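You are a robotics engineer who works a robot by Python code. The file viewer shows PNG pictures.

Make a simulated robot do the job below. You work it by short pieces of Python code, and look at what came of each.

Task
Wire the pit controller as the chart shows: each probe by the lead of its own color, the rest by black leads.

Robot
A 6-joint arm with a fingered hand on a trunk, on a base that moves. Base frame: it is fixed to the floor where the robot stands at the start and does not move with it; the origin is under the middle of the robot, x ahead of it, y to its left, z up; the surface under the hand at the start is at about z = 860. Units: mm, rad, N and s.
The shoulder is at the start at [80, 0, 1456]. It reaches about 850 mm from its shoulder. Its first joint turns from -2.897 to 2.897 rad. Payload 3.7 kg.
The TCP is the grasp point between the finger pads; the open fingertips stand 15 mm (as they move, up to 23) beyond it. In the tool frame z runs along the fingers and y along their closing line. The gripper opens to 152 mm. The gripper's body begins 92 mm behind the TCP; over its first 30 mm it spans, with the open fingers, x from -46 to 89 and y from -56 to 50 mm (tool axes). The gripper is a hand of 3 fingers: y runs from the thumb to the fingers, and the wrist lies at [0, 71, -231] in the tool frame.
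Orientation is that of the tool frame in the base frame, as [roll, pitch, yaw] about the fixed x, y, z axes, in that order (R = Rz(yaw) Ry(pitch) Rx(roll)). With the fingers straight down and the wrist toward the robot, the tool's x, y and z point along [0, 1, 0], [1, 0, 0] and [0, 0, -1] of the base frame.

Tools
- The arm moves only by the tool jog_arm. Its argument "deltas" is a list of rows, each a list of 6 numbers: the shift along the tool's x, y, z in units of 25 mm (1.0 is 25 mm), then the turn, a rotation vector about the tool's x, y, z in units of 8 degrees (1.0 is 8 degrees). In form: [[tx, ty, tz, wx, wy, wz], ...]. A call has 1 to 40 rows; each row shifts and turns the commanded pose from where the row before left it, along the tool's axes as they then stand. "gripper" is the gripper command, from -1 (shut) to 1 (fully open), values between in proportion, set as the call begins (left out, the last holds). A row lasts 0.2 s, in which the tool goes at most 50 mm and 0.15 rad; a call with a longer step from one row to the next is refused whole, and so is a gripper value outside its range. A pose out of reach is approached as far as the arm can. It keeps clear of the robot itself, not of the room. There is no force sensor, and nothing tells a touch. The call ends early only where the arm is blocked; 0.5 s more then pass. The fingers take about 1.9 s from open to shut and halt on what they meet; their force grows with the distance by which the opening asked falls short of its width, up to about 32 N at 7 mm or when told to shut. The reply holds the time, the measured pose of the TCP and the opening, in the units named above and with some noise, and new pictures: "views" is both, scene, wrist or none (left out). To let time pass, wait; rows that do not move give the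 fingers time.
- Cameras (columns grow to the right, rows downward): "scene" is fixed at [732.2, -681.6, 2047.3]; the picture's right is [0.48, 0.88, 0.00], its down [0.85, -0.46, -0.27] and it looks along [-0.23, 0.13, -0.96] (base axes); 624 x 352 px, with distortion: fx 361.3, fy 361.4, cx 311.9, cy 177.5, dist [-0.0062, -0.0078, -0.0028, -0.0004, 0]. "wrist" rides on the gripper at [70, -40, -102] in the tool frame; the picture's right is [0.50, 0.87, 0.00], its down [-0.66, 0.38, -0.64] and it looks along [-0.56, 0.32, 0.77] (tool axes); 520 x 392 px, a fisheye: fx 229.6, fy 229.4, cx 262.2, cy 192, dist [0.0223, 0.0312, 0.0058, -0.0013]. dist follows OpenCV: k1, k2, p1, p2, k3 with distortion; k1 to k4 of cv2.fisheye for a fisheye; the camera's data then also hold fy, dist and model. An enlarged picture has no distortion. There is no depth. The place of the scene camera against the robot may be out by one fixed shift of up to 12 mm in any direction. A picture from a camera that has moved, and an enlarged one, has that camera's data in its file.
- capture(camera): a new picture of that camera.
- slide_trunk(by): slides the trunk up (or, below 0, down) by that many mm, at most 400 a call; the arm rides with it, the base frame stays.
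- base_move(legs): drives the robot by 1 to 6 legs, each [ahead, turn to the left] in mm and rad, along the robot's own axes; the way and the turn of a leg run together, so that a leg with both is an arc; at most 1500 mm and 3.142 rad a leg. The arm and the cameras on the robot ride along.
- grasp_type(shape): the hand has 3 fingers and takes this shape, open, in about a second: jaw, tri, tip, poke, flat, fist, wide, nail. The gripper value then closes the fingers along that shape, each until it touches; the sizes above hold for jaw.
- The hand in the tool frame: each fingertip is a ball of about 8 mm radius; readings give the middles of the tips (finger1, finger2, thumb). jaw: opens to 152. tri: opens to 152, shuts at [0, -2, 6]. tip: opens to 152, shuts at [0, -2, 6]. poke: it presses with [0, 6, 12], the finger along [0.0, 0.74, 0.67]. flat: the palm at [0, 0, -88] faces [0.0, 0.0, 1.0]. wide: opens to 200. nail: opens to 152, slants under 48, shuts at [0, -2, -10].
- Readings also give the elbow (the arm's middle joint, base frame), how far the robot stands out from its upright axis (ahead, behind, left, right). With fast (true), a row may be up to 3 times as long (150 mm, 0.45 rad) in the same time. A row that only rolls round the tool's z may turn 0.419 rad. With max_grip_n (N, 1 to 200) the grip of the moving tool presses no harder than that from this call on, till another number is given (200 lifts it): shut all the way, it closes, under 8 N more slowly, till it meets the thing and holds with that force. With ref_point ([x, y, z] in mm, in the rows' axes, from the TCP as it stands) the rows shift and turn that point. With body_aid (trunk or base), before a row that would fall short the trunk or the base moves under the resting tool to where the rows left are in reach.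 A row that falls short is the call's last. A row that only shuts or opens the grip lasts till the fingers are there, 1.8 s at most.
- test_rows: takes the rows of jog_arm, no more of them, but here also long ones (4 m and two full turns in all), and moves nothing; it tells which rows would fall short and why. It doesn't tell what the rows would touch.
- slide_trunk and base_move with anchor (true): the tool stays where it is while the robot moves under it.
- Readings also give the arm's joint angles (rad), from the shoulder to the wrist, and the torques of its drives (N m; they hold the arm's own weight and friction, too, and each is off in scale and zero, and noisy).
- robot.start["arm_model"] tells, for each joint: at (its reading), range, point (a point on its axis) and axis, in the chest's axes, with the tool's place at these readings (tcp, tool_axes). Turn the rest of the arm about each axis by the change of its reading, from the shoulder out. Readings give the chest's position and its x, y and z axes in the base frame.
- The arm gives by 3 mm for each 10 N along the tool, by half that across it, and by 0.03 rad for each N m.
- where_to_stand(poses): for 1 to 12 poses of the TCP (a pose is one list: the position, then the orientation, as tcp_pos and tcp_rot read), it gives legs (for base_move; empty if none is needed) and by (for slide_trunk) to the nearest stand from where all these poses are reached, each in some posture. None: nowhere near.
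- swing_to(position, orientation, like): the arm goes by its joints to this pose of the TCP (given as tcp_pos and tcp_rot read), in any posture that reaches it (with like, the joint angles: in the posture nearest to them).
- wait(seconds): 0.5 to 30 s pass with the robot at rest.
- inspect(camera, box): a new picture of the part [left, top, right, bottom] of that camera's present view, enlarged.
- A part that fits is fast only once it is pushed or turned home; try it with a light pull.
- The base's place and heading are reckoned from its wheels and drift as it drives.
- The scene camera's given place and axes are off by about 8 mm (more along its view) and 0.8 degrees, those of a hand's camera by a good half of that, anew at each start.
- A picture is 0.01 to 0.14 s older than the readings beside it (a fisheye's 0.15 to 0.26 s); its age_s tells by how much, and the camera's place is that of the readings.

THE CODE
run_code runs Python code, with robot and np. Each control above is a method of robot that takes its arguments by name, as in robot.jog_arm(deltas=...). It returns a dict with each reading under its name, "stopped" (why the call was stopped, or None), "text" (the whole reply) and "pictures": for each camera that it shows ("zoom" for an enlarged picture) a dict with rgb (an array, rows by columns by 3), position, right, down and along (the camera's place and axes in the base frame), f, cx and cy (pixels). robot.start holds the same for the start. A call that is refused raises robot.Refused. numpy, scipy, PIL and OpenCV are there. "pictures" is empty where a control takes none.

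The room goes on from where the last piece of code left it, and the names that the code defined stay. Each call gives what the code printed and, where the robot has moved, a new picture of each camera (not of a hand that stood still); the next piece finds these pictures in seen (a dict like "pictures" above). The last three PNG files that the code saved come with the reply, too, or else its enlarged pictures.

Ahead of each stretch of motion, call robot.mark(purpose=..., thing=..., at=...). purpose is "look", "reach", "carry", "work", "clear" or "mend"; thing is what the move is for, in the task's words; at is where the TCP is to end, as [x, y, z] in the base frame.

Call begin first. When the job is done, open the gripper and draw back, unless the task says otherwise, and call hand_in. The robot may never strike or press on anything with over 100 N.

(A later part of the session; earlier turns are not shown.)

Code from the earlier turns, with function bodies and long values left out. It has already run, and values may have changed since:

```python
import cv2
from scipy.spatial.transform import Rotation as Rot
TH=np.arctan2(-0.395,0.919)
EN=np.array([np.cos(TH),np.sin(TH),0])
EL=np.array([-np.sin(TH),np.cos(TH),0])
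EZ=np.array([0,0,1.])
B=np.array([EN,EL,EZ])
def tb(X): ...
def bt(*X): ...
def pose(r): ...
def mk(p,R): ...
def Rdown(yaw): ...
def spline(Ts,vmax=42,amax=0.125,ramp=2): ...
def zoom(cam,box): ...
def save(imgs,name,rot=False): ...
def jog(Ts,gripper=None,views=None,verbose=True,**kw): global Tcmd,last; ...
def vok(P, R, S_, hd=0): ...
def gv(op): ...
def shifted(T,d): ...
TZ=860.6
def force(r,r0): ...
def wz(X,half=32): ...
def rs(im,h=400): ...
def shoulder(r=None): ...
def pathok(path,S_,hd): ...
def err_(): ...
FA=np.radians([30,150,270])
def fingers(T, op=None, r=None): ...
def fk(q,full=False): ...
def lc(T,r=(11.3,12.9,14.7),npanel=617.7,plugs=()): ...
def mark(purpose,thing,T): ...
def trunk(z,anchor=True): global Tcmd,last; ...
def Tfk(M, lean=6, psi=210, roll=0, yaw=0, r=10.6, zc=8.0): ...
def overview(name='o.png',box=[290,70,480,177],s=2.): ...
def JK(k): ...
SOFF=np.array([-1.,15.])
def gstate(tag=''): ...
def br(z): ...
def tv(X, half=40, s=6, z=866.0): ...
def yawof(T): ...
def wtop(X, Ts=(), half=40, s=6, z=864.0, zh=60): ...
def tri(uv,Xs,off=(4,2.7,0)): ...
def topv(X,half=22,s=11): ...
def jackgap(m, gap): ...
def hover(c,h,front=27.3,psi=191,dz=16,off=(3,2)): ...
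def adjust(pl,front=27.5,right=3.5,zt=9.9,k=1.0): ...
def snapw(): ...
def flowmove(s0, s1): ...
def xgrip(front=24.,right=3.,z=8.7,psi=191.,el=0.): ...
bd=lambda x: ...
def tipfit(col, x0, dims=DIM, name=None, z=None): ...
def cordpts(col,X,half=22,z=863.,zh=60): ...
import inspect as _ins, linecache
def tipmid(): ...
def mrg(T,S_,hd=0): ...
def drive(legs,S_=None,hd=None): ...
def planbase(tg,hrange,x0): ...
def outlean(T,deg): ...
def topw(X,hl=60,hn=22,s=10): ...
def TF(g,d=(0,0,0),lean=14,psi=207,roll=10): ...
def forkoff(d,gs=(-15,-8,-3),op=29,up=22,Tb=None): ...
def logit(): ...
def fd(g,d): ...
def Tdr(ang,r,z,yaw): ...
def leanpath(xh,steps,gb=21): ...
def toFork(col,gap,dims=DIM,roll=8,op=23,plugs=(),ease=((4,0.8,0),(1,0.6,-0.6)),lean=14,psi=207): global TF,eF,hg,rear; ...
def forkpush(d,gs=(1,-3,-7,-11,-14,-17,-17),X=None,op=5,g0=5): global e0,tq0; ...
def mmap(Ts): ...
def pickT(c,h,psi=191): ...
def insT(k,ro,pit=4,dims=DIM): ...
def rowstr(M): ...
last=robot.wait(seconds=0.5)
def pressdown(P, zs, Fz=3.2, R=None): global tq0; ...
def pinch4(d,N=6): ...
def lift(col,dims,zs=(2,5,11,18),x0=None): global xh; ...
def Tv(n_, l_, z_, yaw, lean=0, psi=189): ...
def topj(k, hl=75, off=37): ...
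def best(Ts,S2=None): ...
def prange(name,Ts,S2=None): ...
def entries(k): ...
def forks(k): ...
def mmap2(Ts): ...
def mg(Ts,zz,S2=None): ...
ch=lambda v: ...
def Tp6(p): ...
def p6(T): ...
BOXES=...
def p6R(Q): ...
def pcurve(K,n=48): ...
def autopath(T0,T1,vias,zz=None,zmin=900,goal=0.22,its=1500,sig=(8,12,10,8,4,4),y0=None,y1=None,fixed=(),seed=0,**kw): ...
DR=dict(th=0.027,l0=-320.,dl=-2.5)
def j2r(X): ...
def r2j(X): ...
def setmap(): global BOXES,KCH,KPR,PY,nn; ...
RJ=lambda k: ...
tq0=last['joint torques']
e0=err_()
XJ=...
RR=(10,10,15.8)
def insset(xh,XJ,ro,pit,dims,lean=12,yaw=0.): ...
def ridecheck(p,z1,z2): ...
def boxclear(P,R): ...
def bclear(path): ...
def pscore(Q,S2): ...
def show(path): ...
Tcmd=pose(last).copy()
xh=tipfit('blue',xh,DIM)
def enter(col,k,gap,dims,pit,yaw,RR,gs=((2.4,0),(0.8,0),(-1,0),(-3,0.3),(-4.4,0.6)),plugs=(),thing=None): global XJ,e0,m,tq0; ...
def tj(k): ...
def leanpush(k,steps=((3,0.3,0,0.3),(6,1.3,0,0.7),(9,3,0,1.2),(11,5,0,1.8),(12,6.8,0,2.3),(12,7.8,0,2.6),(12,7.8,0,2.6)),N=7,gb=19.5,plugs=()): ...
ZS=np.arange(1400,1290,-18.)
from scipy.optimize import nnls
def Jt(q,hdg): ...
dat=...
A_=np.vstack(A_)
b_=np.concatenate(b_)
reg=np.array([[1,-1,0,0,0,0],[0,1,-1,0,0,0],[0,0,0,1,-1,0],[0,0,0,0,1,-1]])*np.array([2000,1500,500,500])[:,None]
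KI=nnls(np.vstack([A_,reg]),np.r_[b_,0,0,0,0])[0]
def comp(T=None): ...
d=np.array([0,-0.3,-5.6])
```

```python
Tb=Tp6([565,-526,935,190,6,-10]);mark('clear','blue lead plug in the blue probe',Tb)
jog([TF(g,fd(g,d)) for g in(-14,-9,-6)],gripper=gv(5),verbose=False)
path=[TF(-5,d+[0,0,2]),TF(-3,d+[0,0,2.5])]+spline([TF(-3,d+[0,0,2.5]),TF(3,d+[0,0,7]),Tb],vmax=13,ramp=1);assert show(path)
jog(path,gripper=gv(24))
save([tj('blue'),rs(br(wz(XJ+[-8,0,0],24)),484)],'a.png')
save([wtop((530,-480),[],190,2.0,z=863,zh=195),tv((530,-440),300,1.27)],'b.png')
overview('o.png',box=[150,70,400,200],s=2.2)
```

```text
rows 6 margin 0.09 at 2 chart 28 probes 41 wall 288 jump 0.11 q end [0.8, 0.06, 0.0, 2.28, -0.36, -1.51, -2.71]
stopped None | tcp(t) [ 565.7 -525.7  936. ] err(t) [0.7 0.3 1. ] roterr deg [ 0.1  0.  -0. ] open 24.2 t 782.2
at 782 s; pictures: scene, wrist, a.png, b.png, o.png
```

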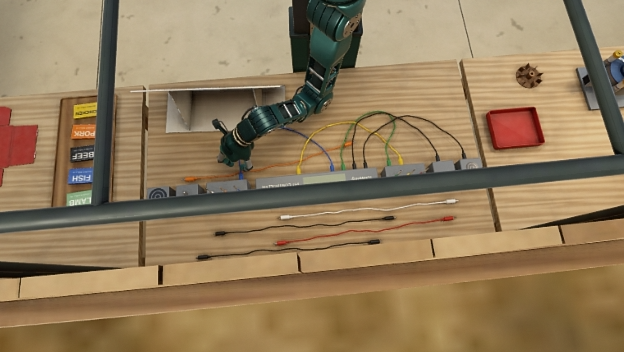

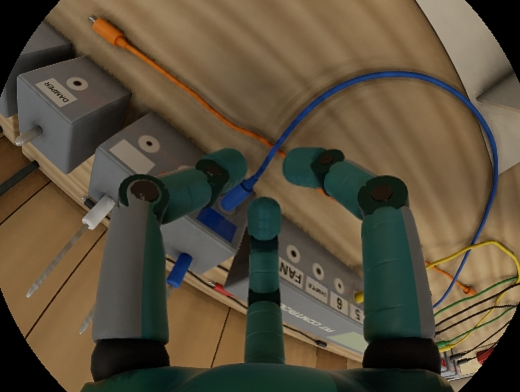

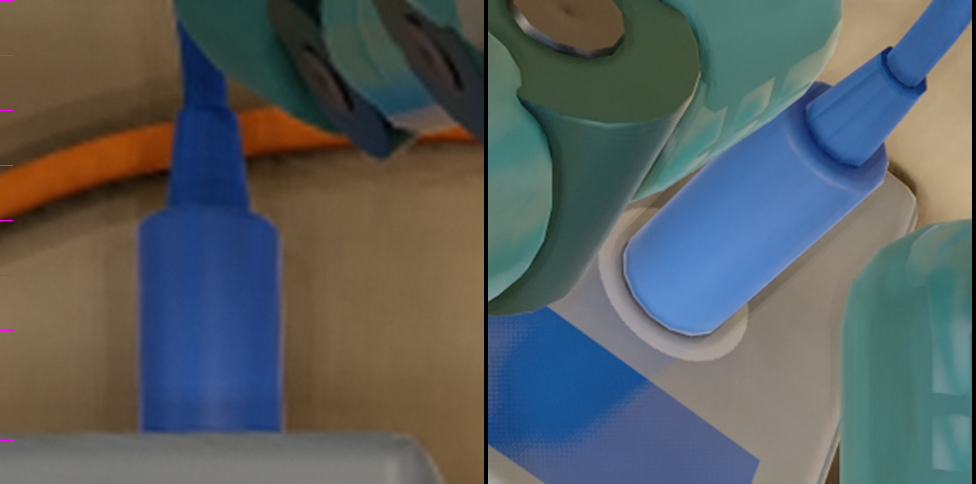

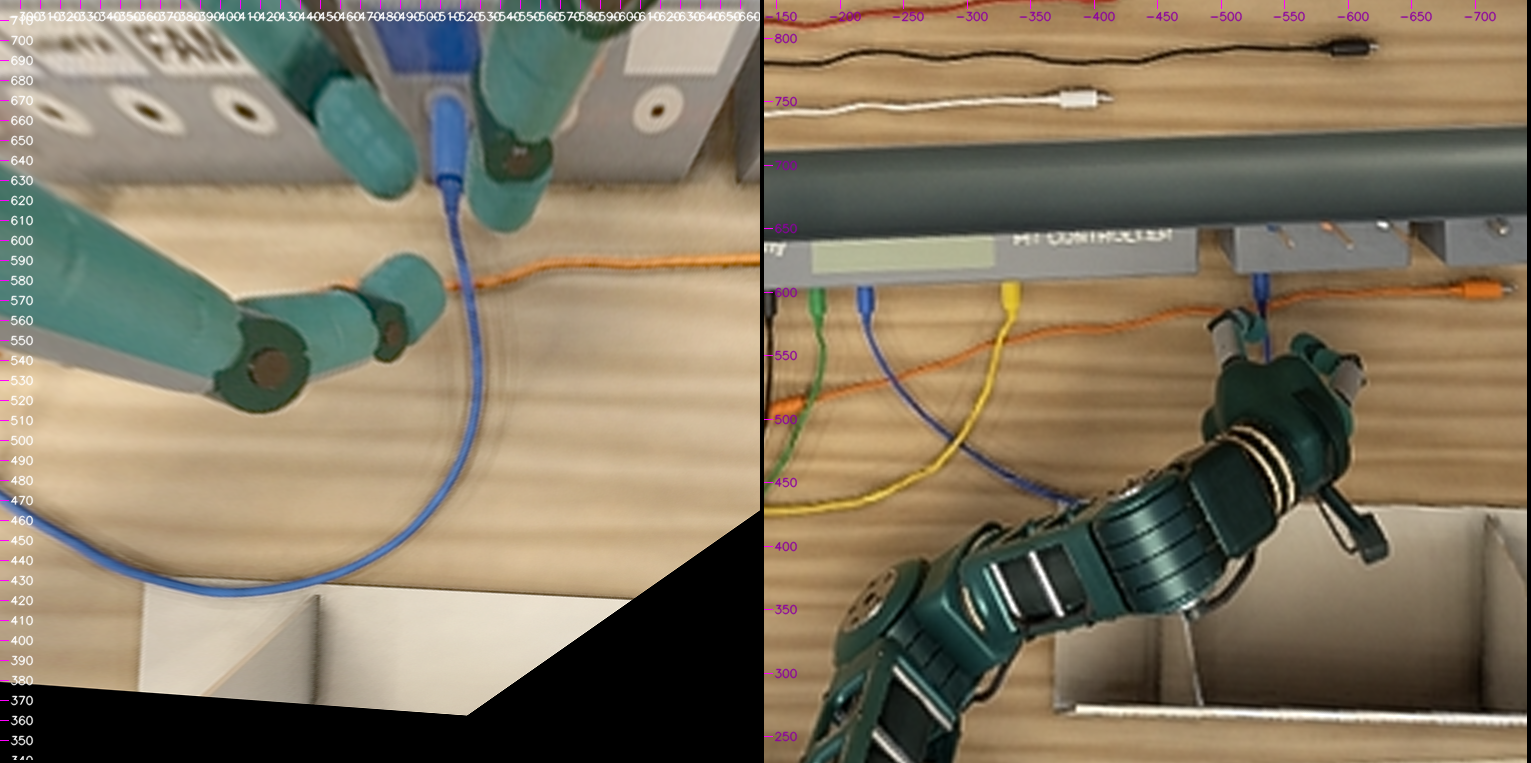

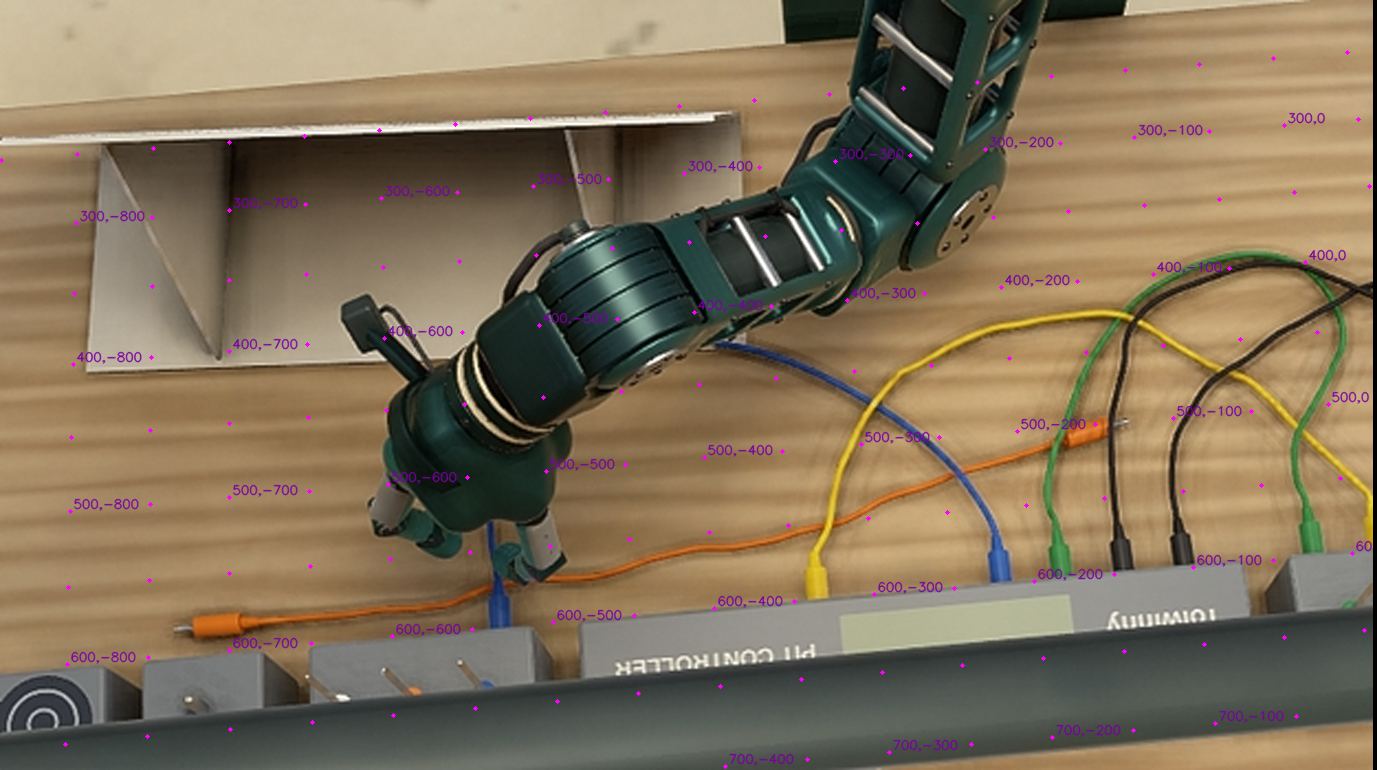

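```python
S_,hd=shoulder();print(S_,ridecheck(p6(Tcmd),1478,S_[2]))
S2=np.r_[S_[:2],1478]
def bestori(P_,zs=(877,890),ys=range(70,171,10),les=(-10,0,10,20),ros=(-10,0,10),S2=S2,n=5,pen=0.002):
    o=[]
    for y_ in ys:
        for le in les:
            for ro in ros:
                Q=np.array([[*P_,z_,y_,le,ro] for z_ in zs],float);R=B@p6R(Q);m_,cc,cp,cw,q=vok(Q[:,:3],R,S2,hd)
                bc=min(lc(Tp6(q_),r=(9,9,9),npanel=625.)[0] for q_ in Q)
                o.append((round(float(min(m_.min(),(cc.min()+4)/60,cp.min()/30,bc/25,0.3)-pen*(abs(le)+abs(ro))),2),y_,le,ro,round(float(bc),1)))
    o.sort(reverse=True);print(P_,o[:n]);return o[0]
for P_ in((589,-645),(589,-630),(565,-625),(540,-603)): bestori(P_)
P,hc=cordpts('orange',(589,-640),half=20)
```

```text
[ 351.1 -216.6 1330. ] 0.24418488096389754
(589, -645) [(-0.28, 170, 20, 0, -5.3), (-0.32, 170, 20, -10, -5.3), (-0.34, 100, 20, 0, -7.4), (-0.34, 100, 10, -10, -7.4), (-0.38, 160, 20, 0, -8.6)]
(589, -630) [(-0.27, 170, 20, -10, -5.3), (-0.32, 100, 10, 0, -7.4), (-0.32, 100, 0, -10, -7.4), (-0.32, 90, 10, -10, -2.2), (-0.34, 100, 20, 0, -7.4)]
(565, -625) [(0.28, 110, 0, -10, 11.0), (0.28, 100, 10, 0, 16.6), (0.28, 100, 0, -10, 16.6), (0.27, 110, 10, 0, 12.3), (0.26, 120, 10, 10, 9.1)]
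(540, -603) [(0.3, 100, 0, 0, 41.6), (0.28, 140, -10, 0, 21.5), (0.28, 130, 0, 10, 28.0), (0.28, 130, -10, 0, 24.6), (0.27, 120, 0, 10, 31.4)]
cord at [ 589.9 -640. ] dir 92 2391
at 782 s; pictures: 1677_zoom.png
```

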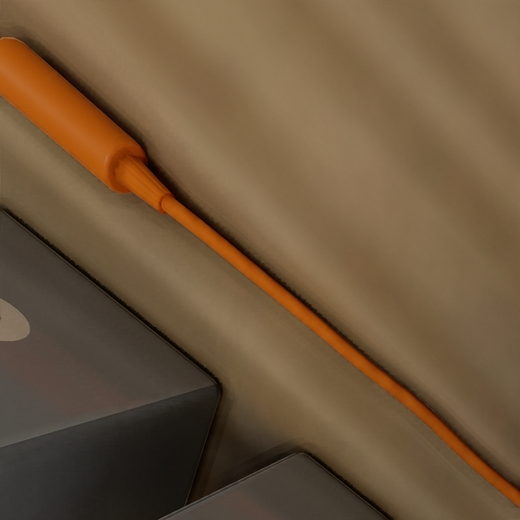

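```python
import time
overview()
print(SOFF,DR,BOXES)
```

```text
[-1. 15.] {'th': 0.027, 'l0': -320.0, 'dl': -2.5} [(-472.5, -74.5, 621.323, 706.323), (-642.5, -490.5, 622.412, 705.412), (-737.5, -654.5, 622.9155, 704.9155), (-837.5, -747.5, 622.31, 707.31), (-47.5, 92.5, 621.315, 706.315), (112.5, 197.5, 620.8925, 704.8925), (202.5, 287.5, 621.3225, 705.3225)]
at 782 s; pictures: o.png
```

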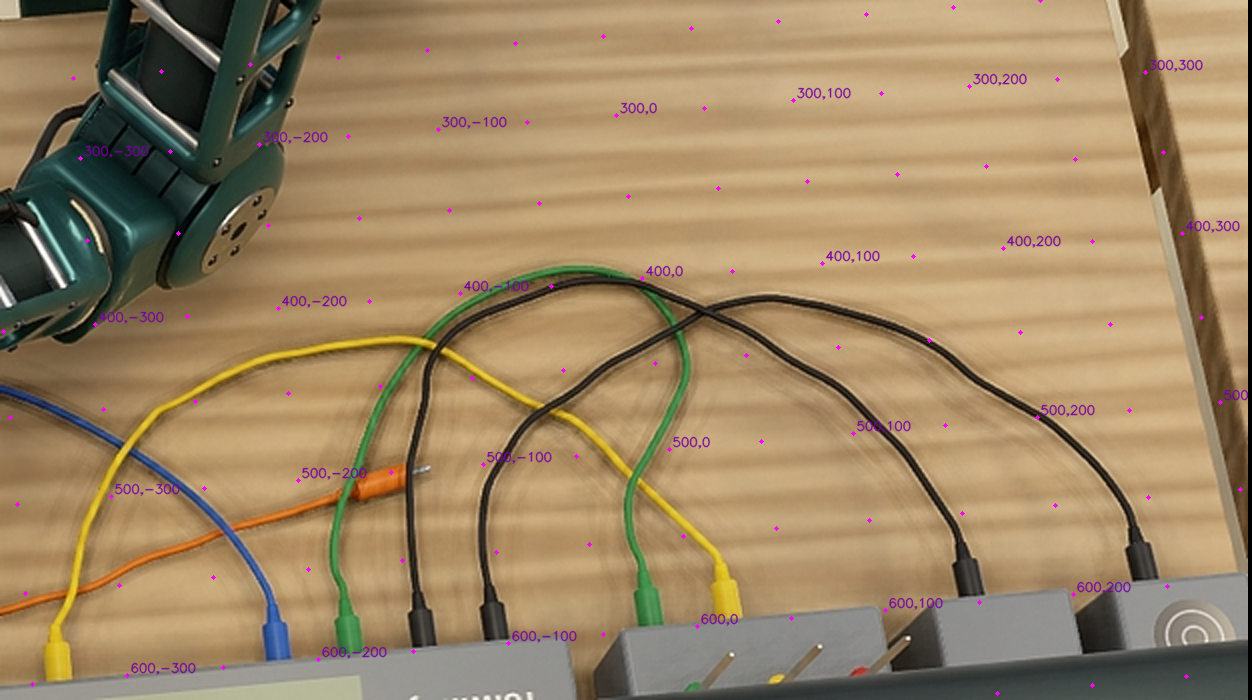

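```python
p=robot.capture(camera='scene')['pictures']['scene'];save([cv2.resize(p['rgb'],None,fx=2.5,fy=2.5,interpolation=cv2.INTER_CUBIC)],'s.png')
overview('o.png',[170,110,360,217])
save([tv((570,-640),130,4)],'t.png')
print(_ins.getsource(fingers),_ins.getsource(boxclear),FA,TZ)
```

```text
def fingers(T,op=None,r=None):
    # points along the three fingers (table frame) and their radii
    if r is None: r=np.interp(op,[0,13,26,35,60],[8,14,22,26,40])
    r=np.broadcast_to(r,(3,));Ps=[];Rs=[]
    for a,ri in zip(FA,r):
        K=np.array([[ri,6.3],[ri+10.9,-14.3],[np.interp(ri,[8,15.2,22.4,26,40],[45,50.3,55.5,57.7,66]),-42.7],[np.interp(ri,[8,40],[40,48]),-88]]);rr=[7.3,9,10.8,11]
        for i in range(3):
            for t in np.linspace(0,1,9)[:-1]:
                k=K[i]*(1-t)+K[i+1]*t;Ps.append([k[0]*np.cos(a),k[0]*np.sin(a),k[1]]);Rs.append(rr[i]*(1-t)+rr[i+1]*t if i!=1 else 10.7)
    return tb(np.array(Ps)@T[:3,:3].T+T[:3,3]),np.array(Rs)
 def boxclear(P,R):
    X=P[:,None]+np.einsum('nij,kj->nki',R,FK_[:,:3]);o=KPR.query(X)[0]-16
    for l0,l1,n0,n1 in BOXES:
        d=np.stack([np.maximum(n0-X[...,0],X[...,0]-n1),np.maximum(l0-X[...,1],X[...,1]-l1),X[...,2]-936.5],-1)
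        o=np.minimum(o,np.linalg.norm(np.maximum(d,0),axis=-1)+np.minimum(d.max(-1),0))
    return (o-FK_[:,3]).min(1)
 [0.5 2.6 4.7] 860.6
at 782 s; pictures: s.png, o.png, t.png
```

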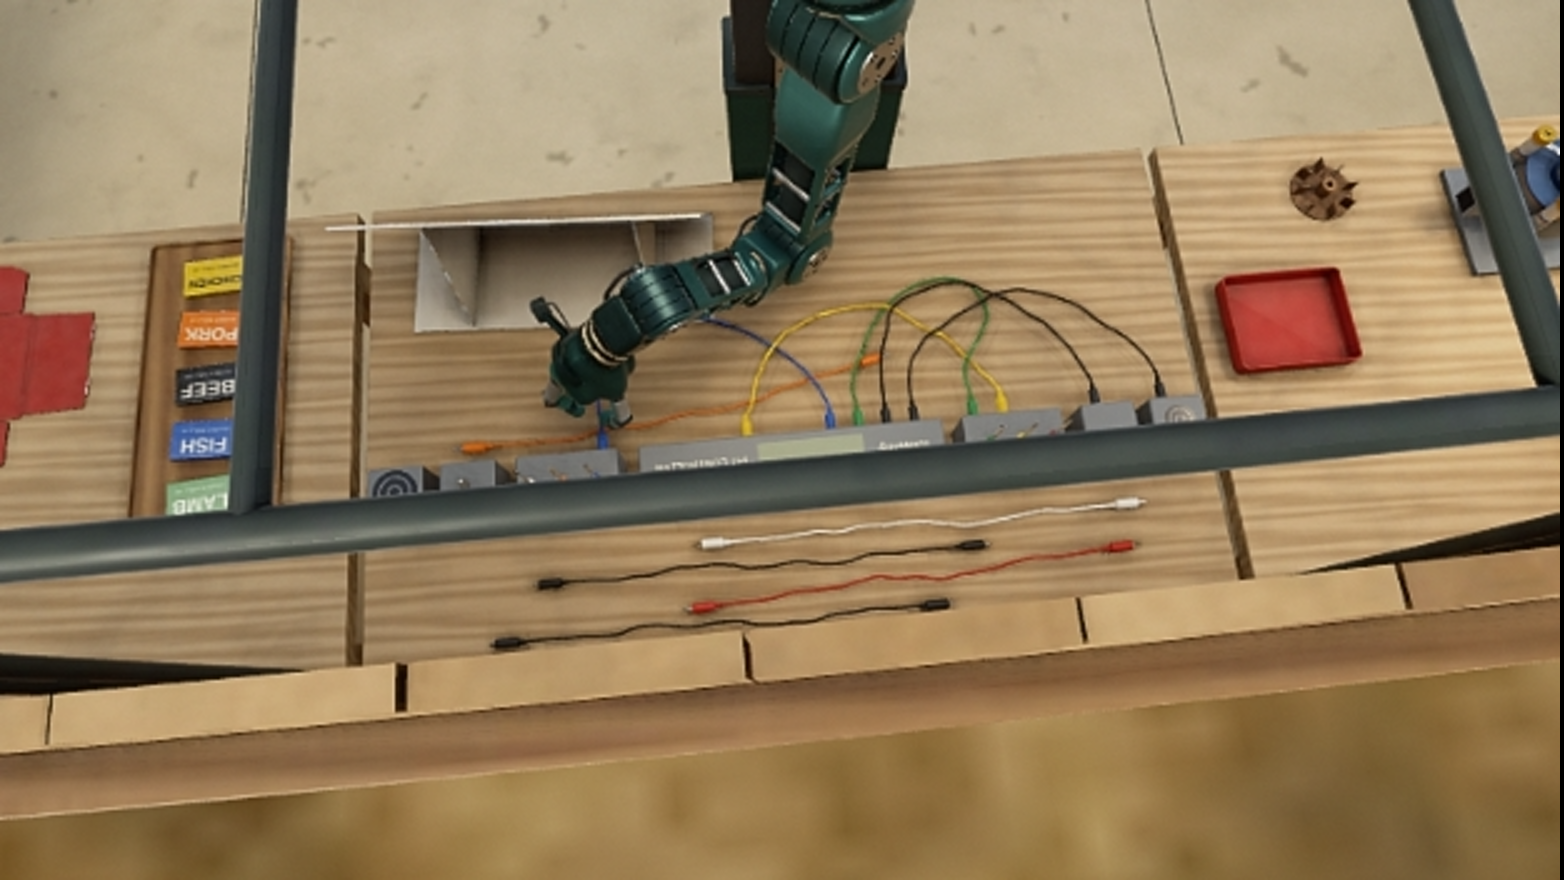

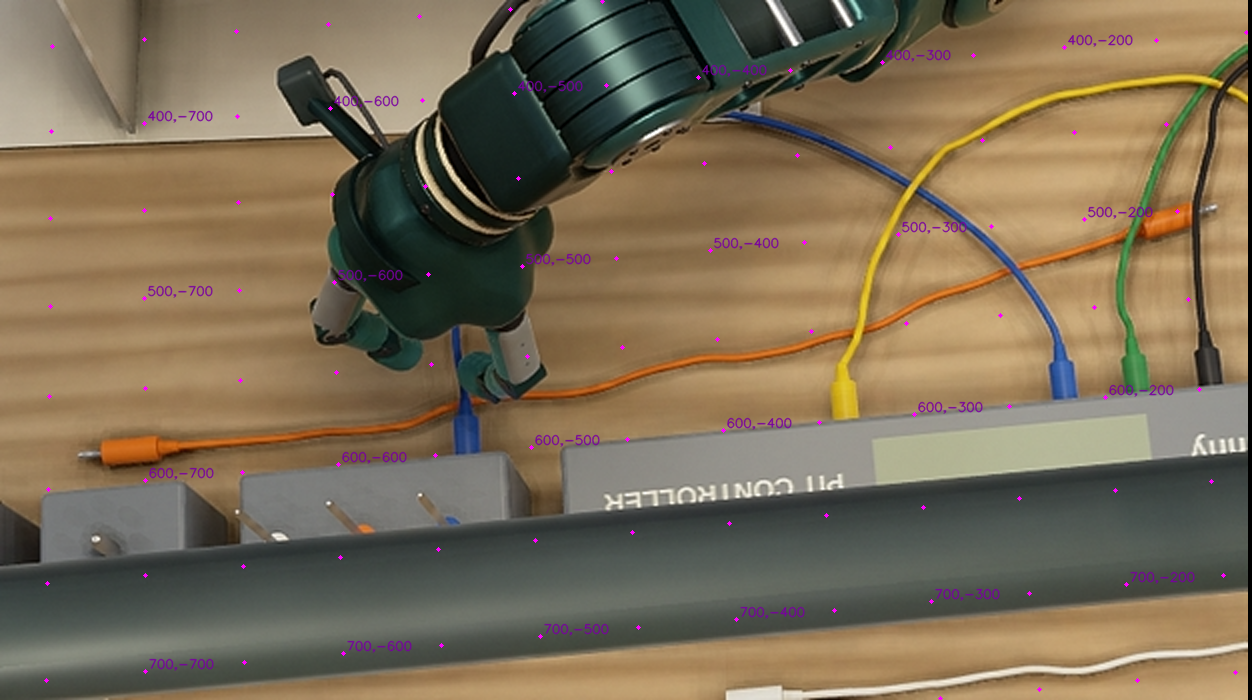

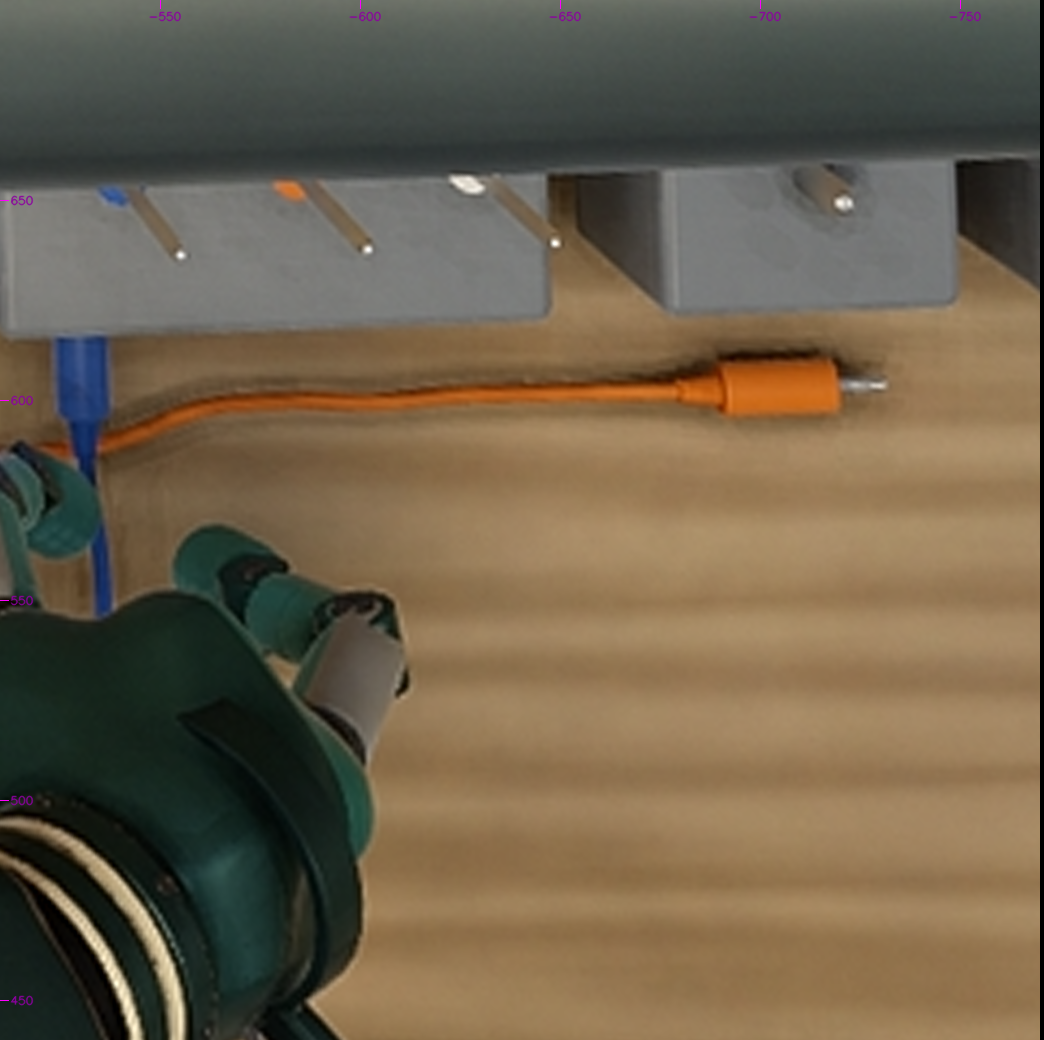

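```python
def Rg(yaw,tl,tn):
    # tl: hand's top leans toward the robot; tn: roll about the n axis
    return (Rot.from_rotvec(np.radians(tn)*EN)*Rot.from_rotvec(-np.radians(tl)*EL)*Rot.from_rotvec(np.radians(yaw-190)*EZ)).as_matrix()@Rdown(TH+np.radians(190))
def Tg(P,yaw,tl,tn): return mk(bt(np.array(P,float)),Rg(yaw,tl,tn))
print(np.abs(Rg(190,10,5)-Tp6(np.array([0,0,0,190,10,5.]))[:3,:3]).max())
def best2(P_,zs=(877,890),ys=range(40,211,10),tls=(0,5,10,15,20),tns=(-20,-10,0,10,20),zz=1478,n=6,pen=0.002):
    S2=shoulder()[0].copy();S2[2]=zz;o=[]
    for y_ in ys:
        for a in tls:
            for b in tns:
                Ts=[Tg([*P_,z_],y_,a,b) for z_ in zs];m_,cc,cp,cw,q,j=pathok(Ts,S2,hd)
                bc=min(lc(T,r=(9,9,9),npanel=625.)[0] for T in Ts)
                o.append((round(float(min(m_.min(),(cc.min()+4)/60,cp.min()/30,bc/25,0.3)-pen*(abs(a)+abs(b))),2),y_,a,b,round(float(bc),1),round(float(m_.min()),2),round(float(cc.min()))))
    o.sort(reverse=True);print(P_,zz,o[:n]);return o[0]
print(shoulder(),hd)
for P_ in [(589,-665),(588,-645),(587,-620),(586,-590)]:
    for zz in (1400,1478): best2(P_,zz=zz,n=4)
```

```text
3.3306690738754696e-16
(array([ 351.1, -216.6, 1330. ]), np.float64(-2.8271084741604104)) -2.8271084741604104
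(589, -665) 1400 [(0.21, 90, 10, 0, 6.9, 0.23, 25), (0.16, 80, 15, 0, 4.7, 0.19, 16), (0.12, 90, 15, 0, 11.0, 0.23, 5), (0.11, 100, 20, 10, 9.0, 0.17, 17)]
(589, -665) 1478 [(0.24, 90, 20, -10, 15.1, 0.33, 23), (0.22, 90, 10, -20, 6.9, 0.34, 26), (0.2, 100, 20, -10, 9.0, 0.42, 11), (0.16, 80, 20, -10, 9.0, 0.22, 35)]
(588, -645) 1400 [(0.18, 100, 15, 10, 5.7, 0.24, 12), (0.13, 90, 20, 10, 16.1, 0.2, 7), (0.13, 90, 5, 0, 3.9, 0.14, 27), (0.12, 90, 10, 0, 7.9, 0.14, 8)]
(588, -645) 1478 [(0.25, 90, 15, -10, 12.0, 0.4, 19), (0.23, 100, 20, 0, 10.0, 0.27, 30), (0.22, 90, 10, -10, 7.9, 0.26, 40), (0.22, 80, 20, -10, 10.0, 0.42, 13)]
(587, -620) 1400 [(0.08, 100, 20, 20, 11.0, 0.16, 13), (0.06, 100, 10, 10, 2.5, 0.13, 10), (0.05, 90, 10, 10, 8.9, 0.09, 21), (0.05, 90, 5, 10, 4.9, 0.08, 45)]
(587, -620) 1478 [(0.26, 90, 20, 0, 17.1, 0.4, 17), (0.26, 90, 10, -10, 8.9, 0.38, 16), (0.25, 90, 15, 0, 13.0, 0.28, 34), (0.24, 100, 15, 0, 6.7, 0.4, 21)]
(586, -590) 1400 [(0.21, 100, 20, -20, 12.0, 0.32, 13), (0.19, 110, 20, -20, 6.7, 0.42, 20), (0.18, 100, 15, -20, 7.7, 0.25, 11), (0.15, 190, 20, -20, 6.7, 0.38, 10)]
(586, -590) 1478 [(0.25, 90, 10, 0, 9.9, 0.27, 23), (0.24, 100, 20, 10, 12.0, 0.38, 15), (0.23, 100, 15, 10, 7.7, 0.28, 33), (0.23, 90, 5, 0, 5.9, 0.25, 46)]
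at 782 s; pictures: none, as the robot has not moved
```

```python
import linecache
ks=[k for k in linecache.cache if str(k).startswith('code')]
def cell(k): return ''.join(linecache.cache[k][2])
ks=sorted(ks,key=lambda k:int(k[4:]))
idx=[k for k in ks if 'pressdown(' in cell(k)]
print(idx,ks[-1])
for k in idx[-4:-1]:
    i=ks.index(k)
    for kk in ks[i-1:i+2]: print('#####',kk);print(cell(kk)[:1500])
```

```text
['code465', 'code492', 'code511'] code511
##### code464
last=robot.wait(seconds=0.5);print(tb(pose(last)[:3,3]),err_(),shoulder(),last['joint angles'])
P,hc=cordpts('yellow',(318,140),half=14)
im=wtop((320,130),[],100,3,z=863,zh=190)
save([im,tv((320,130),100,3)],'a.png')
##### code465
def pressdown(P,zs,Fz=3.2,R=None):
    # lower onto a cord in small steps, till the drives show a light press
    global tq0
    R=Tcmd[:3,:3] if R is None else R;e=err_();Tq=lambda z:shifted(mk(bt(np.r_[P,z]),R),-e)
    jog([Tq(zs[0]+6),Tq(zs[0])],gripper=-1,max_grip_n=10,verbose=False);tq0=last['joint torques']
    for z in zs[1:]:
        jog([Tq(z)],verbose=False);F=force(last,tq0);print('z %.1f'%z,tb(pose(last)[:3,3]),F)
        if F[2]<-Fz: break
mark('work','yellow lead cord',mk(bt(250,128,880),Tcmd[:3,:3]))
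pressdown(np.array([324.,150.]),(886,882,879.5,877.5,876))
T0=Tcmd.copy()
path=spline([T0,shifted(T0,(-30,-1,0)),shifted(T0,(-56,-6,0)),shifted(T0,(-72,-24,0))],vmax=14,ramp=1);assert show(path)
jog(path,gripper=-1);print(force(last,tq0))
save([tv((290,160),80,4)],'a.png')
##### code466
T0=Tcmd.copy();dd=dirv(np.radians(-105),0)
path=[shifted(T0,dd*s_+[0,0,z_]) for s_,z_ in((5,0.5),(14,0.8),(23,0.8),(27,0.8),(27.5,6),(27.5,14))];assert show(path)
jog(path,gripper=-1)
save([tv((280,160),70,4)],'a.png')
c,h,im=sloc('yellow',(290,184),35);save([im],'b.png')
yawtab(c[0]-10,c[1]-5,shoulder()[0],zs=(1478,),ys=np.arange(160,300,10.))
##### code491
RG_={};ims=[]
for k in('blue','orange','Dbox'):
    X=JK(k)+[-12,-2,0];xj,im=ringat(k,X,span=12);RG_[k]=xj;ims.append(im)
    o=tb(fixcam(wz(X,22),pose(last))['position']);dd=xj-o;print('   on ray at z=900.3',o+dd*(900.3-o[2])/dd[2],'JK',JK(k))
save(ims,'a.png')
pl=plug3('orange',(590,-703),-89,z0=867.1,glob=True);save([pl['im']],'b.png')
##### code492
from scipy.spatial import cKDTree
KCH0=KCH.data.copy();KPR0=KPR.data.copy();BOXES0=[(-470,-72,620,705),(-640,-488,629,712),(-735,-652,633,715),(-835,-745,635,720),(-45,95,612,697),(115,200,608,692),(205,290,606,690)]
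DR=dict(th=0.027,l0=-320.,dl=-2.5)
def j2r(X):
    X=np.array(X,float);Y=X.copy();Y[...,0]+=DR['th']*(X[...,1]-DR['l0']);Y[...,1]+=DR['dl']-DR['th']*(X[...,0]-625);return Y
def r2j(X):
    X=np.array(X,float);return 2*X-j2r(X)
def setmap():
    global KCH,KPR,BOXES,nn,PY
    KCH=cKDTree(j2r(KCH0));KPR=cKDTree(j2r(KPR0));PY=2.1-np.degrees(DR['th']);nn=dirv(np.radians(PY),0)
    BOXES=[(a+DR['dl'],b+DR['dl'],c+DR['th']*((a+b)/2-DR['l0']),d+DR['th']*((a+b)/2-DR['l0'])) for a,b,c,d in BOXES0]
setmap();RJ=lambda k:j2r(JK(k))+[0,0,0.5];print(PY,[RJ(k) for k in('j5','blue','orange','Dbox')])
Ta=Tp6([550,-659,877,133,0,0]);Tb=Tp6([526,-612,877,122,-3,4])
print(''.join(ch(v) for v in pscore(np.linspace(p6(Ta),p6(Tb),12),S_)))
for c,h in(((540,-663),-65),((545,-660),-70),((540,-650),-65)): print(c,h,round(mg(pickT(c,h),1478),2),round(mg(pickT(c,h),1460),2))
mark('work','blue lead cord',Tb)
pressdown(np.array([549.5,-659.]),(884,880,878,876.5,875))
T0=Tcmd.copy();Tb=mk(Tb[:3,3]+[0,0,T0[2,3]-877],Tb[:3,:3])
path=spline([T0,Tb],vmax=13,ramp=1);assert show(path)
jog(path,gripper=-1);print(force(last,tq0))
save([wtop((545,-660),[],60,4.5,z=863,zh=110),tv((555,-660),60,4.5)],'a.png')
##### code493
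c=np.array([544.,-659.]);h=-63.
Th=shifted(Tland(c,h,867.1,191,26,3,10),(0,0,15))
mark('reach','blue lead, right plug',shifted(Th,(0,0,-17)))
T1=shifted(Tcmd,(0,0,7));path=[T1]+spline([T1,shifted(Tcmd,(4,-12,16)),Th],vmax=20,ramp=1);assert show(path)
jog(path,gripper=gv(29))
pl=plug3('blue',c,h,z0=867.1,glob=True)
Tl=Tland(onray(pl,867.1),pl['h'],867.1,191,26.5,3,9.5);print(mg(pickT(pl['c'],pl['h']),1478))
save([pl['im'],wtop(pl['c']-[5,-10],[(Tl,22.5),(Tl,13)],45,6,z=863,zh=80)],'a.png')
at 782 s; pictures: none, as the robot has not moved
```

```python
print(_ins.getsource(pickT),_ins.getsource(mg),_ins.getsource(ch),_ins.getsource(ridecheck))
for h in(-90,-80,-70,-60,-50):
    print('h',h,'  l from -600 to -720')
    for n_ in (575,565,555,545,535,525):
        print('  ',n_,''.join(ch(mg(pickT((n_,l_),h),1478)) for l_ in range(-600,-721,-10)),' ',''.join(ch(mg(pickT((n_,l_),h),1440)) for l_ in range(-600,-721,-10)))
im=wtop((580,-640),[],90,4,z=863,zh=140);save([im],'a.png')
```

```text
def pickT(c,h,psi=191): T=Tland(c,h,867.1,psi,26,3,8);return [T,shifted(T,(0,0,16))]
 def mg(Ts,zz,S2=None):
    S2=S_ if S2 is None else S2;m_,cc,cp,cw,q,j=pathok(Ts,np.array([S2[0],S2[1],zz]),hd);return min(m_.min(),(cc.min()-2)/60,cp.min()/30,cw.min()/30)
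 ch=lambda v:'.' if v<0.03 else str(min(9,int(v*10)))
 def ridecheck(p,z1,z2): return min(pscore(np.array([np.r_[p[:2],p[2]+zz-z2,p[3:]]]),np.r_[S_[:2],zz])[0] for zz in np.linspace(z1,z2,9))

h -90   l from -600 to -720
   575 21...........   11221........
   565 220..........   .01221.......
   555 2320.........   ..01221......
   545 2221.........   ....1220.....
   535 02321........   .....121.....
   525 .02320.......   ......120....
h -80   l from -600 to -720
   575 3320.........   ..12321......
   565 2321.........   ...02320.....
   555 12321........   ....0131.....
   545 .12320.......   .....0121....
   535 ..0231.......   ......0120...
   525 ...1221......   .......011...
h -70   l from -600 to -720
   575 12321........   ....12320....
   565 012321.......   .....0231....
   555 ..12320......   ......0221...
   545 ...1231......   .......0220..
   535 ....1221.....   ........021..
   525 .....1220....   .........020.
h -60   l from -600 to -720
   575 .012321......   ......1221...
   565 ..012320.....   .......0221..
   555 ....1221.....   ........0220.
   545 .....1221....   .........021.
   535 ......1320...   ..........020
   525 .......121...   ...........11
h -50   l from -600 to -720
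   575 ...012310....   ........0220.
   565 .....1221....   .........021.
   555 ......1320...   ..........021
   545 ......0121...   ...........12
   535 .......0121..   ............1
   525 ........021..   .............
at 782 s; pictures: a.png
```

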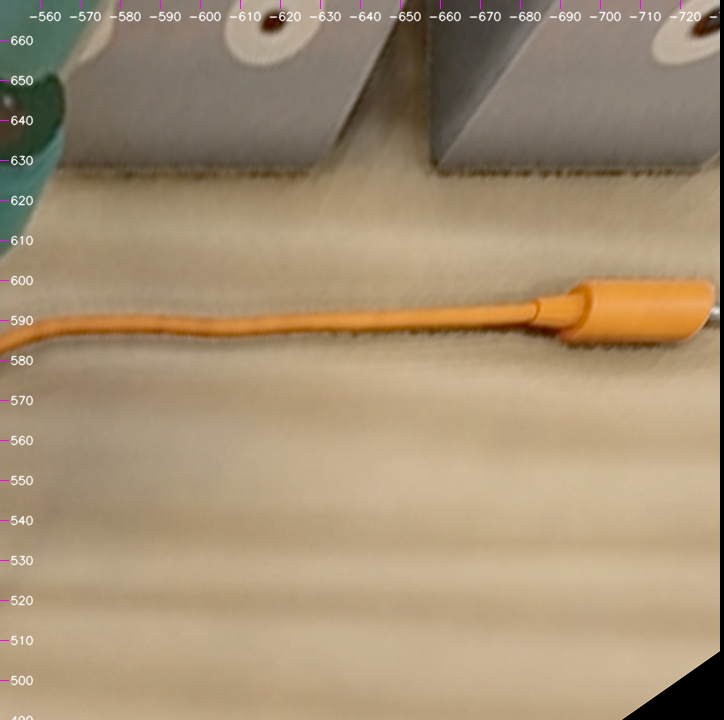

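```python
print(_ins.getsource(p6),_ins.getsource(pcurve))
Rd190=Rdown(TH+np.radians(190))
def g6R(Q):
    Q=np.atleast_2d(Q);return (Rot.from_rotvec(np.radians(Q[:,5])[:,None]*EN)*Rot.from_rotvec(-np.radians(Q[:,4])[:,None]*EL)*Rot.from_rotvec(np.radians(Q[:,3]-190)[:,None]*EZ)).as_matrix()@Rd190
def G6(q): q=np.array(q,float);return mk(bt(q[:3]),g6R(q)[0])
def g6(T):
    M=B@(T[:3,:3]@Rd190.T)@B.T;a=Rot.from_matrix(M).as_euler('XYZ',degrees=True);return np.r_[tb(T[:3,3]),(a[2]+190)%360,-a[1],a[0]]
print(g6(G6([500,-600,900,95,15,-10])),g6(Tcmd))
def gscore(Q,S2):
    Q=np.atleast_2d(np.array(Q,float));R=B@g6R(Q);m,cc,cp,cw,q=vok(Q[:,:3],R,S2,hd);bc=boxclear(Q[:,:3],R)
    m=np.maximum(m,-0.5);jump=np.r_[0,np.abs(np.diff(q,axis=0)).max(1)]
    return np.minimum.reduce([m,(cc+4)/60,cp/30,cw/40,(bc+6)/60+0.05])-np.maximum(jump-0.5,0)
def autog(T0,T1,vias,zz=None,zmin=900,goal=0.2,its=1500,sig=(8,12,10,8,4,4),y0=None,y1=None,fixed=(),seed=0,**kw):
    S2=shoulder()[0].copy();S2[2]=S2[2] if zz is None else zz;rng=np.random.default_rng(seed)
    a,b=g6(T0),g6(T1)
    if y0 is not None: a[3]=y0+(a[3]-y0+180)%360-180
    if y1 is not None: b[3]=y1+(b[3]-y1+180)%360-180
    V=np.array(vias,float);V0=V.copy();ends=gscore([a],S2)[0],gscore([b],S2)[0];tt=np.linspace(0,1,48)
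    gl=np.minimum(goal,np.minimum(ends[0]+tt*0.6,ends[1]+(1-tt)*0.6))
    def cost(V):
        Q,L=pcurve(np.r_[[a],V,[b]]);s=gscore(Q,S2);d=np.maximum(gl-s,0)
        return L+3000*d.max()+6000*d.mean()+20*np.maximum(zmin-V[:,2],0).sum()+0.15*np.abs((V-V0)[:,:3]).sum()+1.0*np.abs(V[:,4:]).sum()/len(V)
    c=cost(V);free=[i for i in range(len(V)) if i not in fixed]
    for i in range(its):
        V2=V.copy();V2[rng.choice(free)]+=rng.normal(size=6)*np.array(sig)*rng.choice([0.25,0.6,1.3])*(rng.random(6)<0.6);c2=cost(V2)
        if c2<c: V,c=V2,c2
    Q,L=pcurve(np.r_[[a],V,[b]],60);s=gscore(Q,S2);print('vias',V.round(0).tolist(),'ends',np.round(ends,2),'min %.2f'%s.min(),''.join(ch(v) for v in s))
    Ts=[G6(q) for q in Q];Ts[0]=T0;Ts[-1]=T1;return spline(Ts,**kw)
S2=shoulder()[0].copy();S2[2]=1478
for P_ in [(593,-645),(560,-640),(537,-628),(524,-605)]: best2(P_,ys=range(80,131,10),tls=(0,5,10,15),tns=(-15,-10,-5,0,5,10),n=5,pen=0.001)
```

```text
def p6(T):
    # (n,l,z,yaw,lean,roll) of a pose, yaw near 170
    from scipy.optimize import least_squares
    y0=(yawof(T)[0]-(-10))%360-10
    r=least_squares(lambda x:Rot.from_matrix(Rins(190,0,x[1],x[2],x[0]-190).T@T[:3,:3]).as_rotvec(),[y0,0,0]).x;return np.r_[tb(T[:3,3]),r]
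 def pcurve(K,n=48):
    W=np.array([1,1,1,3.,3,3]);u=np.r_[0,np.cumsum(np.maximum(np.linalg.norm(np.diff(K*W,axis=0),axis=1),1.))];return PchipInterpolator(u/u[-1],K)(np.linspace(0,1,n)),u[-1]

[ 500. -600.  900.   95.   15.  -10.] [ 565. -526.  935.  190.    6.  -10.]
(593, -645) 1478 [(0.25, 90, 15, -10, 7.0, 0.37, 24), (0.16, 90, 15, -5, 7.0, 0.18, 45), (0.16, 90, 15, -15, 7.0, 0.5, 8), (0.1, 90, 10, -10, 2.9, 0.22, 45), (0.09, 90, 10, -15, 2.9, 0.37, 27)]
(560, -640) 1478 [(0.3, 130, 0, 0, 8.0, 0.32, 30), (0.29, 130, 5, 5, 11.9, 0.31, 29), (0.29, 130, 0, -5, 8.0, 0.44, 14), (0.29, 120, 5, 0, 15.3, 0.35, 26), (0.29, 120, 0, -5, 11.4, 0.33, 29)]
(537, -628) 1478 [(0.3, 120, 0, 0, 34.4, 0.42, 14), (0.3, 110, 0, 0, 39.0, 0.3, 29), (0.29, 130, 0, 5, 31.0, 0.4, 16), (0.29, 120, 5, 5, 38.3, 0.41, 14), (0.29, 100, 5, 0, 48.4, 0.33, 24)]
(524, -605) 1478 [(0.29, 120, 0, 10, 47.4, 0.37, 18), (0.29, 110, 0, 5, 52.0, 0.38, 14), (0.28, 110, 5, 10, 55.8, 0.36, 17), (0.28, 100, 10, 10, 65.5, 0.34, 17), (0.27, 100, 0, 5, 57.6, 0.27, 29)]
at 782 s; pictures: none, as the robot has not moved
```

```python
def Qd(P,z,yaw,t,ex=0):
    ph=np.radians(yaw-130);return np.array([P[0],P[1],z,yaw,t*np.cos(ph),t*np.sin(ph)+ex])
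for P_ in [(593,-645),(578,-644),(560,-640),(540,-630),(530,-618),(525,-605)]:
    print(P_)
    for t in(0,5,10,15,20,24):
        print('  t',t,' '.join('%d:%5.2f'%(y,min(gscore([Qd(P_,877,y,t)],S2)[0],lc(G6(Qd(P_,877,y,t)),r=(9,9,9),npanel=625.)[0]/25)) for y in range(85,126,5)))
```

```text
(593, -645)
  t 0 85:-0.50 90:-0.50 95:-0.50 100:-0.50 105:-0.57 110:-0.68 115:-0.78 120:-0.86 125:-0.94
  t 5 85:-0.50 90:-0.50 95:-0.50 100:-0.50 105:-0.50 110:-0.54 115:-0.63 120:-0.71 125:-0.78
  t 10 85:-0.50 90:-0.50 95:-0.50 100:-0.18 105:-0.29 110:-0.38 115:-0.47 120:-0.55 125:-0.62
  t 15 85: 0.00 90: 0.16 95: 0.06 100:-0.04 105:-0.14 110:-0.22 115:-0.30 120:-0.38 125:-0.44
  t 20 85: 0.12 90: 0.21 95: 0.17 100: 0.10 105: 0.02 110:-0.06 115:-0.13 120:-0.20 125:-0.26
  t 24 85: 0.12 90: 0.06 95:-0.00 100:-0.05 105:-0.08 110:-0.11 115:-0.12 120:-0.13 125:-0.12
(578, -644)
  t 0 85:-0.50 90:-0.50 95:-0.50 100:-0.50 105:-0.50 110:-0.50 115:-0.50 120:-0.50 125:-0.34
  t 5 85:-0.50 90:-0.50 95:-0.50 100:-0.50 105:-0.50 110: 0.01 115:-0.03 120:-0.11 125:-0.18
  t 10 85:-0.08 90: 0.07 95: 0.15 100: 0.22 105: 0.20 110: 0.15 115: 0.11 120: 0.05 125:-0.02
  t 15 85: 0.32 90: 0.36 95: 0.36 100: 0.31 105: 0.27 110: 0.22 115: 0.18 120: 0.14 125: 0.11
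  t 20 85: 0.22 90: 0.15 95: 0.08 100: 0.03 105:-0.02 110:-0.06 115:-0.08 120:-0.11 125:-0.12
  t 24 85:-0.07 90:-0.12 95:-0.17 100:-0.20 105:-0.23 110:-0.25 115:-0.26 120:-0.26 125:-0.26
(560, -640)
  t 0 85:-0.50 90:-0.50 95:-0.50 100:-0.50 105:-0.50 110:-0.50 115: 0.01 120: 0.15 125: 0.20
  t 5 85:-0.50 90:-0.50 95:-0.05 100: 0.10 105: 0.19 110: 0.26 115: 0.32 120: 0.30 125: 0.26
  t 10 85: 0.23 90: 0.28 95: 0.33 100: 0.38 105: 0.41 110: 0.34 115: 0.26 120: 0.18 125: 0.12
  t 15 85: 0.33 90: 0.25 95: 0.17 100: 0.11 105: 0.05 110:-0.00 115:-0.05 120:-0.09 125:-0.13
  t 20 85:-0.05 90:-0.11 95:-0.16 100:-0.20 105:-0.23 110:-0.26 115:-0.28 120:-0.29 125:-0.30
  t 24 85:-0.26 90:-0.29 95:-0.32 100:-0.34 105:-0.35 110:-0.36 115:-0.37 120:-0.37 125:-0.37
(540, -630)
  t 0 85:-0.50 90:-0.50 95:-0.50 100: 0.06 105: 0.17 110: 0.26 115: 0.33 120: 0.39 125: 0.33
  t 5 85: 0.19 90: 0.25 95: 0.31 100: 0.37 105: 0.41 110: 0.30 115: 0.20 120: 0.11 125: 0.02
  t 10 85: 0.34 90: 0.25 95: 0.17 100: 0.10 105: 0.03 110:-0.05 115:-0.11 120:-0.17 125:-0.21
  t 15 85:-0.05 90:-0.12 95:-0.17 100:-0.22 105:-0.26 110:-0.29 115:-0.31 120:-0.33 125:-0.35
  t 20 85:-0.30 90:-0.33 95:-0.34 100:-0.35 105:-0.36 110:-0.37 115:-0.37 120:-0.38 125:-0.38
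  t 24 85:-0.32 90:-0.32 95:-0.31 100:-0.31 105:-0.31 110:-0.32 115:-0.32 120:-0.33 125:-0.35
(530, -618)
  t 0 85: 0.04 90: 0.15 95: 0.23 100: 0.30 105: 0.37 110: 0.38 115: 0.26 120: 0.14 125: 0.03
  t 5 85: 0.33 90: 0.35 95: 0.27 100: 0.18 105: 0.10 110: 0.00 115:-0.08 120:-0.15 125:-0.20
  t 10 85: 0.04 90:-0.03 95:-0.10 100:-0.16 105:-0.21 110:-0.26 115:-0.29 120:-0.31 125:-0.33
  t 15 85:-0.26 90:-0.29 95:-0.32 100:-0.33 105:-0.34 110:-0.35 115:-0.35 120:-0.34 125:-0.34
  t 20 85:-0.32 90:-0.31 95:-0.30 100:-0.29 105:-0.28 110:-0.27 115:-0.27 120:-0.29 125:-0.32
  t 24 85:-0.20 90:-0.26 95:-0.31 100:-0.35 105:-0.39 110:-0.43 115:-0.46 120:-0.47 125:-0.46
(525, -605)
  t 0 85: 0.28 90: 0.31 95: 0.33 100: 0.34 105: 0.23 110: 0.12 115: 0.02 120:-0.07 125:-0.14
  t 5 85: 0.19 90: 0.11 95: 0.03 100:-0.05 105:-0.12 110:-0.18 115:-0.22 120:-0.26 125:-0.27
  t 10 85:-0.17 90:-0.22 95:-0.25 100:-0.28 105:-0.30 110:-0.31 115:-0.31 120:-0.30 125:-0.29
  t 15 85:-0.31 90:-0.31 95:-0.30 100:-0.29 105:-0.27 110:-0.26 115:-0.24 120:-0.22 125:-0.25
  t 20 85:-0.20 90:-0.19 95:-0.23 100:-0.28 105:-0.32 110:-0.36 115:-0.39 120:-0.42 125:-0.45
  t 24 85:-0.33 90:-0.39 95:-0.44 100:-0.48 105:-0.52 110:-0.55 115:-0.56 120:-0.55 125:-0.52
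at 782 s; pictures: none, as the robot has not moved
```

```python
Th=G6(Qd((587,-645),896,91,17.5))
T0=shifted(Tcmd,(0,0,148))
path=autog(T0,Th,[[570,-560,1030,165,8,-10],[575,-615,960,118,10,-10]],zz=1478,goal=0.2,its=2000,vmax=36)
S2=shoulder()[0].copy();S2[2]=1478
m,cc,cp,cw,q,j=pathok(path,S2,hd);print(len(path),m.min(),cc.min(),cp.min(),j,bclear(path).round(0))
print([tb(T[:3,3]).round(0).tolist() for T in path])
```

```text
vias [[564.0, -561.0, 1000.0, 145.0, -4.0, -16.0], [592.0, -620.0, 920.0, 95.0, 6.0, -11.0]] ends [0.3 0.3] min 0.20 233333444444444444444443332222222222221212222222222222222223
17 0.20522446847755105 8.018730101263387 22.264702273700422 0.1403340839427467 [47. 43. 39. 35. 27. 18. 15.  8.  7.  9.  3.  3.  8. 11.  4.  6.  9.]
[[565.0, -527.0, 1079.0], [565.0, -530.0, 1070.0], [564.0, -535.0, 1057.0], [564.0, -540.0, 1044.0], [564.0, -546.0, 1031.0], [564.0, -552.0, 1019.0], [564.0, -558.0, 1006.0], [564.0, -564.0, 994.0], [567.0, -571.0, 984.0], [571.0, -577.0, 975.0], [576.0, -583.0, 965.0], [581.0, -590.0, 956.0], [586.0, -598.0, 946.0], [591.0, -608.0, 933.0], [592.0, -625.0, 915.0], [589.0, -638.0, 902.0], [587.0, -645.0, 896.0]]
at 782 s; pictures: none, as the robot has not moved
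```

```python
path=autog(T0,Th,[[560,-565,1010,150,0,-14],[568,-615,945,108,6,-11]],zz=1478,goal=0.33,its=3000,vmax=36)
m,cc,cp,cw,q,j=pathok(path,S2,hd);print(len(path),m.min(),cc.min(),cp.min(),j,bclear(path).round(0))
print([g6(T).round(0).tolist() for T in path])
```

```text
vias [[555.0, -589.0, 931.0, 129.0, -12.0, -18.0], [569.0, -632.0, 913.0, 105.0, 0.0, -11.0]] ends [0.3 0.3] min 0.29 233334445555444333333333333333333333333333333333333333333333
18 0.3155054237849577 15.81848139590032 19.163911148749307 0.15997843883208684 [46. 40. 39. 28. 15. 12. 14. 11. 12. 13. 14. 16. 15. 15. 14. 12. 11.  9.]
[[564.0, -527.0, 1077.0, 188.0, 4.0, -11.0], [563.0, -529.0, 1064.0, 185.0, 2.0, -12.0], [561.0, -533.0, 1044.0, 179.0, -2.0, -14.0], [559.0, -537.0, 1025.0, 173.0, -6.0, -15.0], [557.0, -543.0, 1006.0, 166.0, -8.0, -16.0], [556.0, -550.0, 988.0, 160.0, -10.0, -17.0], [556.0, -558.0, 972.0, 153.0, -11.0, -18.0], [555.0, -567.0, 957.0, 146.0, -12.0, -18.0], [555.0, -576.0, 945.0, 139.0, -12.0, -18.0], [555.0, -585.0, 935.0, 132.0, -12.0, -18.0], [556.0, -596.0, 927.0, 125.0, -12.0, -18.0], [559.0, -609.0, 922.0, 118.0, -9.0, -15.0], [563.0, -620.0, 918.0, 112.0, -5.0, -13.0], [568.0, -630.0, 914.0, 107.0, -1.0, -11.0], [573.0, -636.0, 908.0, 101.0, 4.0, -11.0], [580.0, -642.0, 902.0, 96.0, 8.0, -11.0], [585.0, -644.0, 898.0, 93.0, 12.0, -11.0], [587.0, -645.0, 896.0, 91.0, 14.0, -11.0]]
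at 782 s; pictures: none, as the robot has not moved
```

```python
mark('reach','orange lead cord',G6(Qd((593,-645),878,91,18.5)))
trunk(1478,anchor=False);print(err_())
S_=shoulder()[0].copy()
assert show(path)
jog(path,gripper=-1,max_grip_n=10)
P,hc=cordpts('orange',(590,-660),half=16)
print({k:last[k] for k in last if 'finger' in k or 'thumb' in k or 'tips' in k})
im=wtop((590,-660),[(G6(Qd((593,-645),878,91,18.5)),8)],60,5,z=863,zh=110);save([im,br(robot.capture(camera='wrist')['pictures']['wrist'])],'a.png')
```

```text
trunk [ 351.3 -217.3 1475.9] stopped None tool moved [ -0.7   0.  145.9]
[ 0.   0.3 -1.1]
rows 18 margin 0.31 at 0 chart 14 probes 19 wall 193 jump 0.16 q end [0.94, 0.52, 0.0, 0.94, -0.49, -1.56, -0.93]
stopped None | tcp(t) [ 586.  -646.3  895.6] err(t) [-1.  -1.3 -0.4] roterr deg [-0.  -0.3 -0.4] open 0.0 t 788.6
cord at [ 588. -660.] dir 91 1569
{'fingertips': [[6.1, 4.2, 6.8], [-5.5, 3.9, 5.7], [0.8, -5.7, 7.3]]}
at 789 s; pictures: scene, wrist, a.png
```

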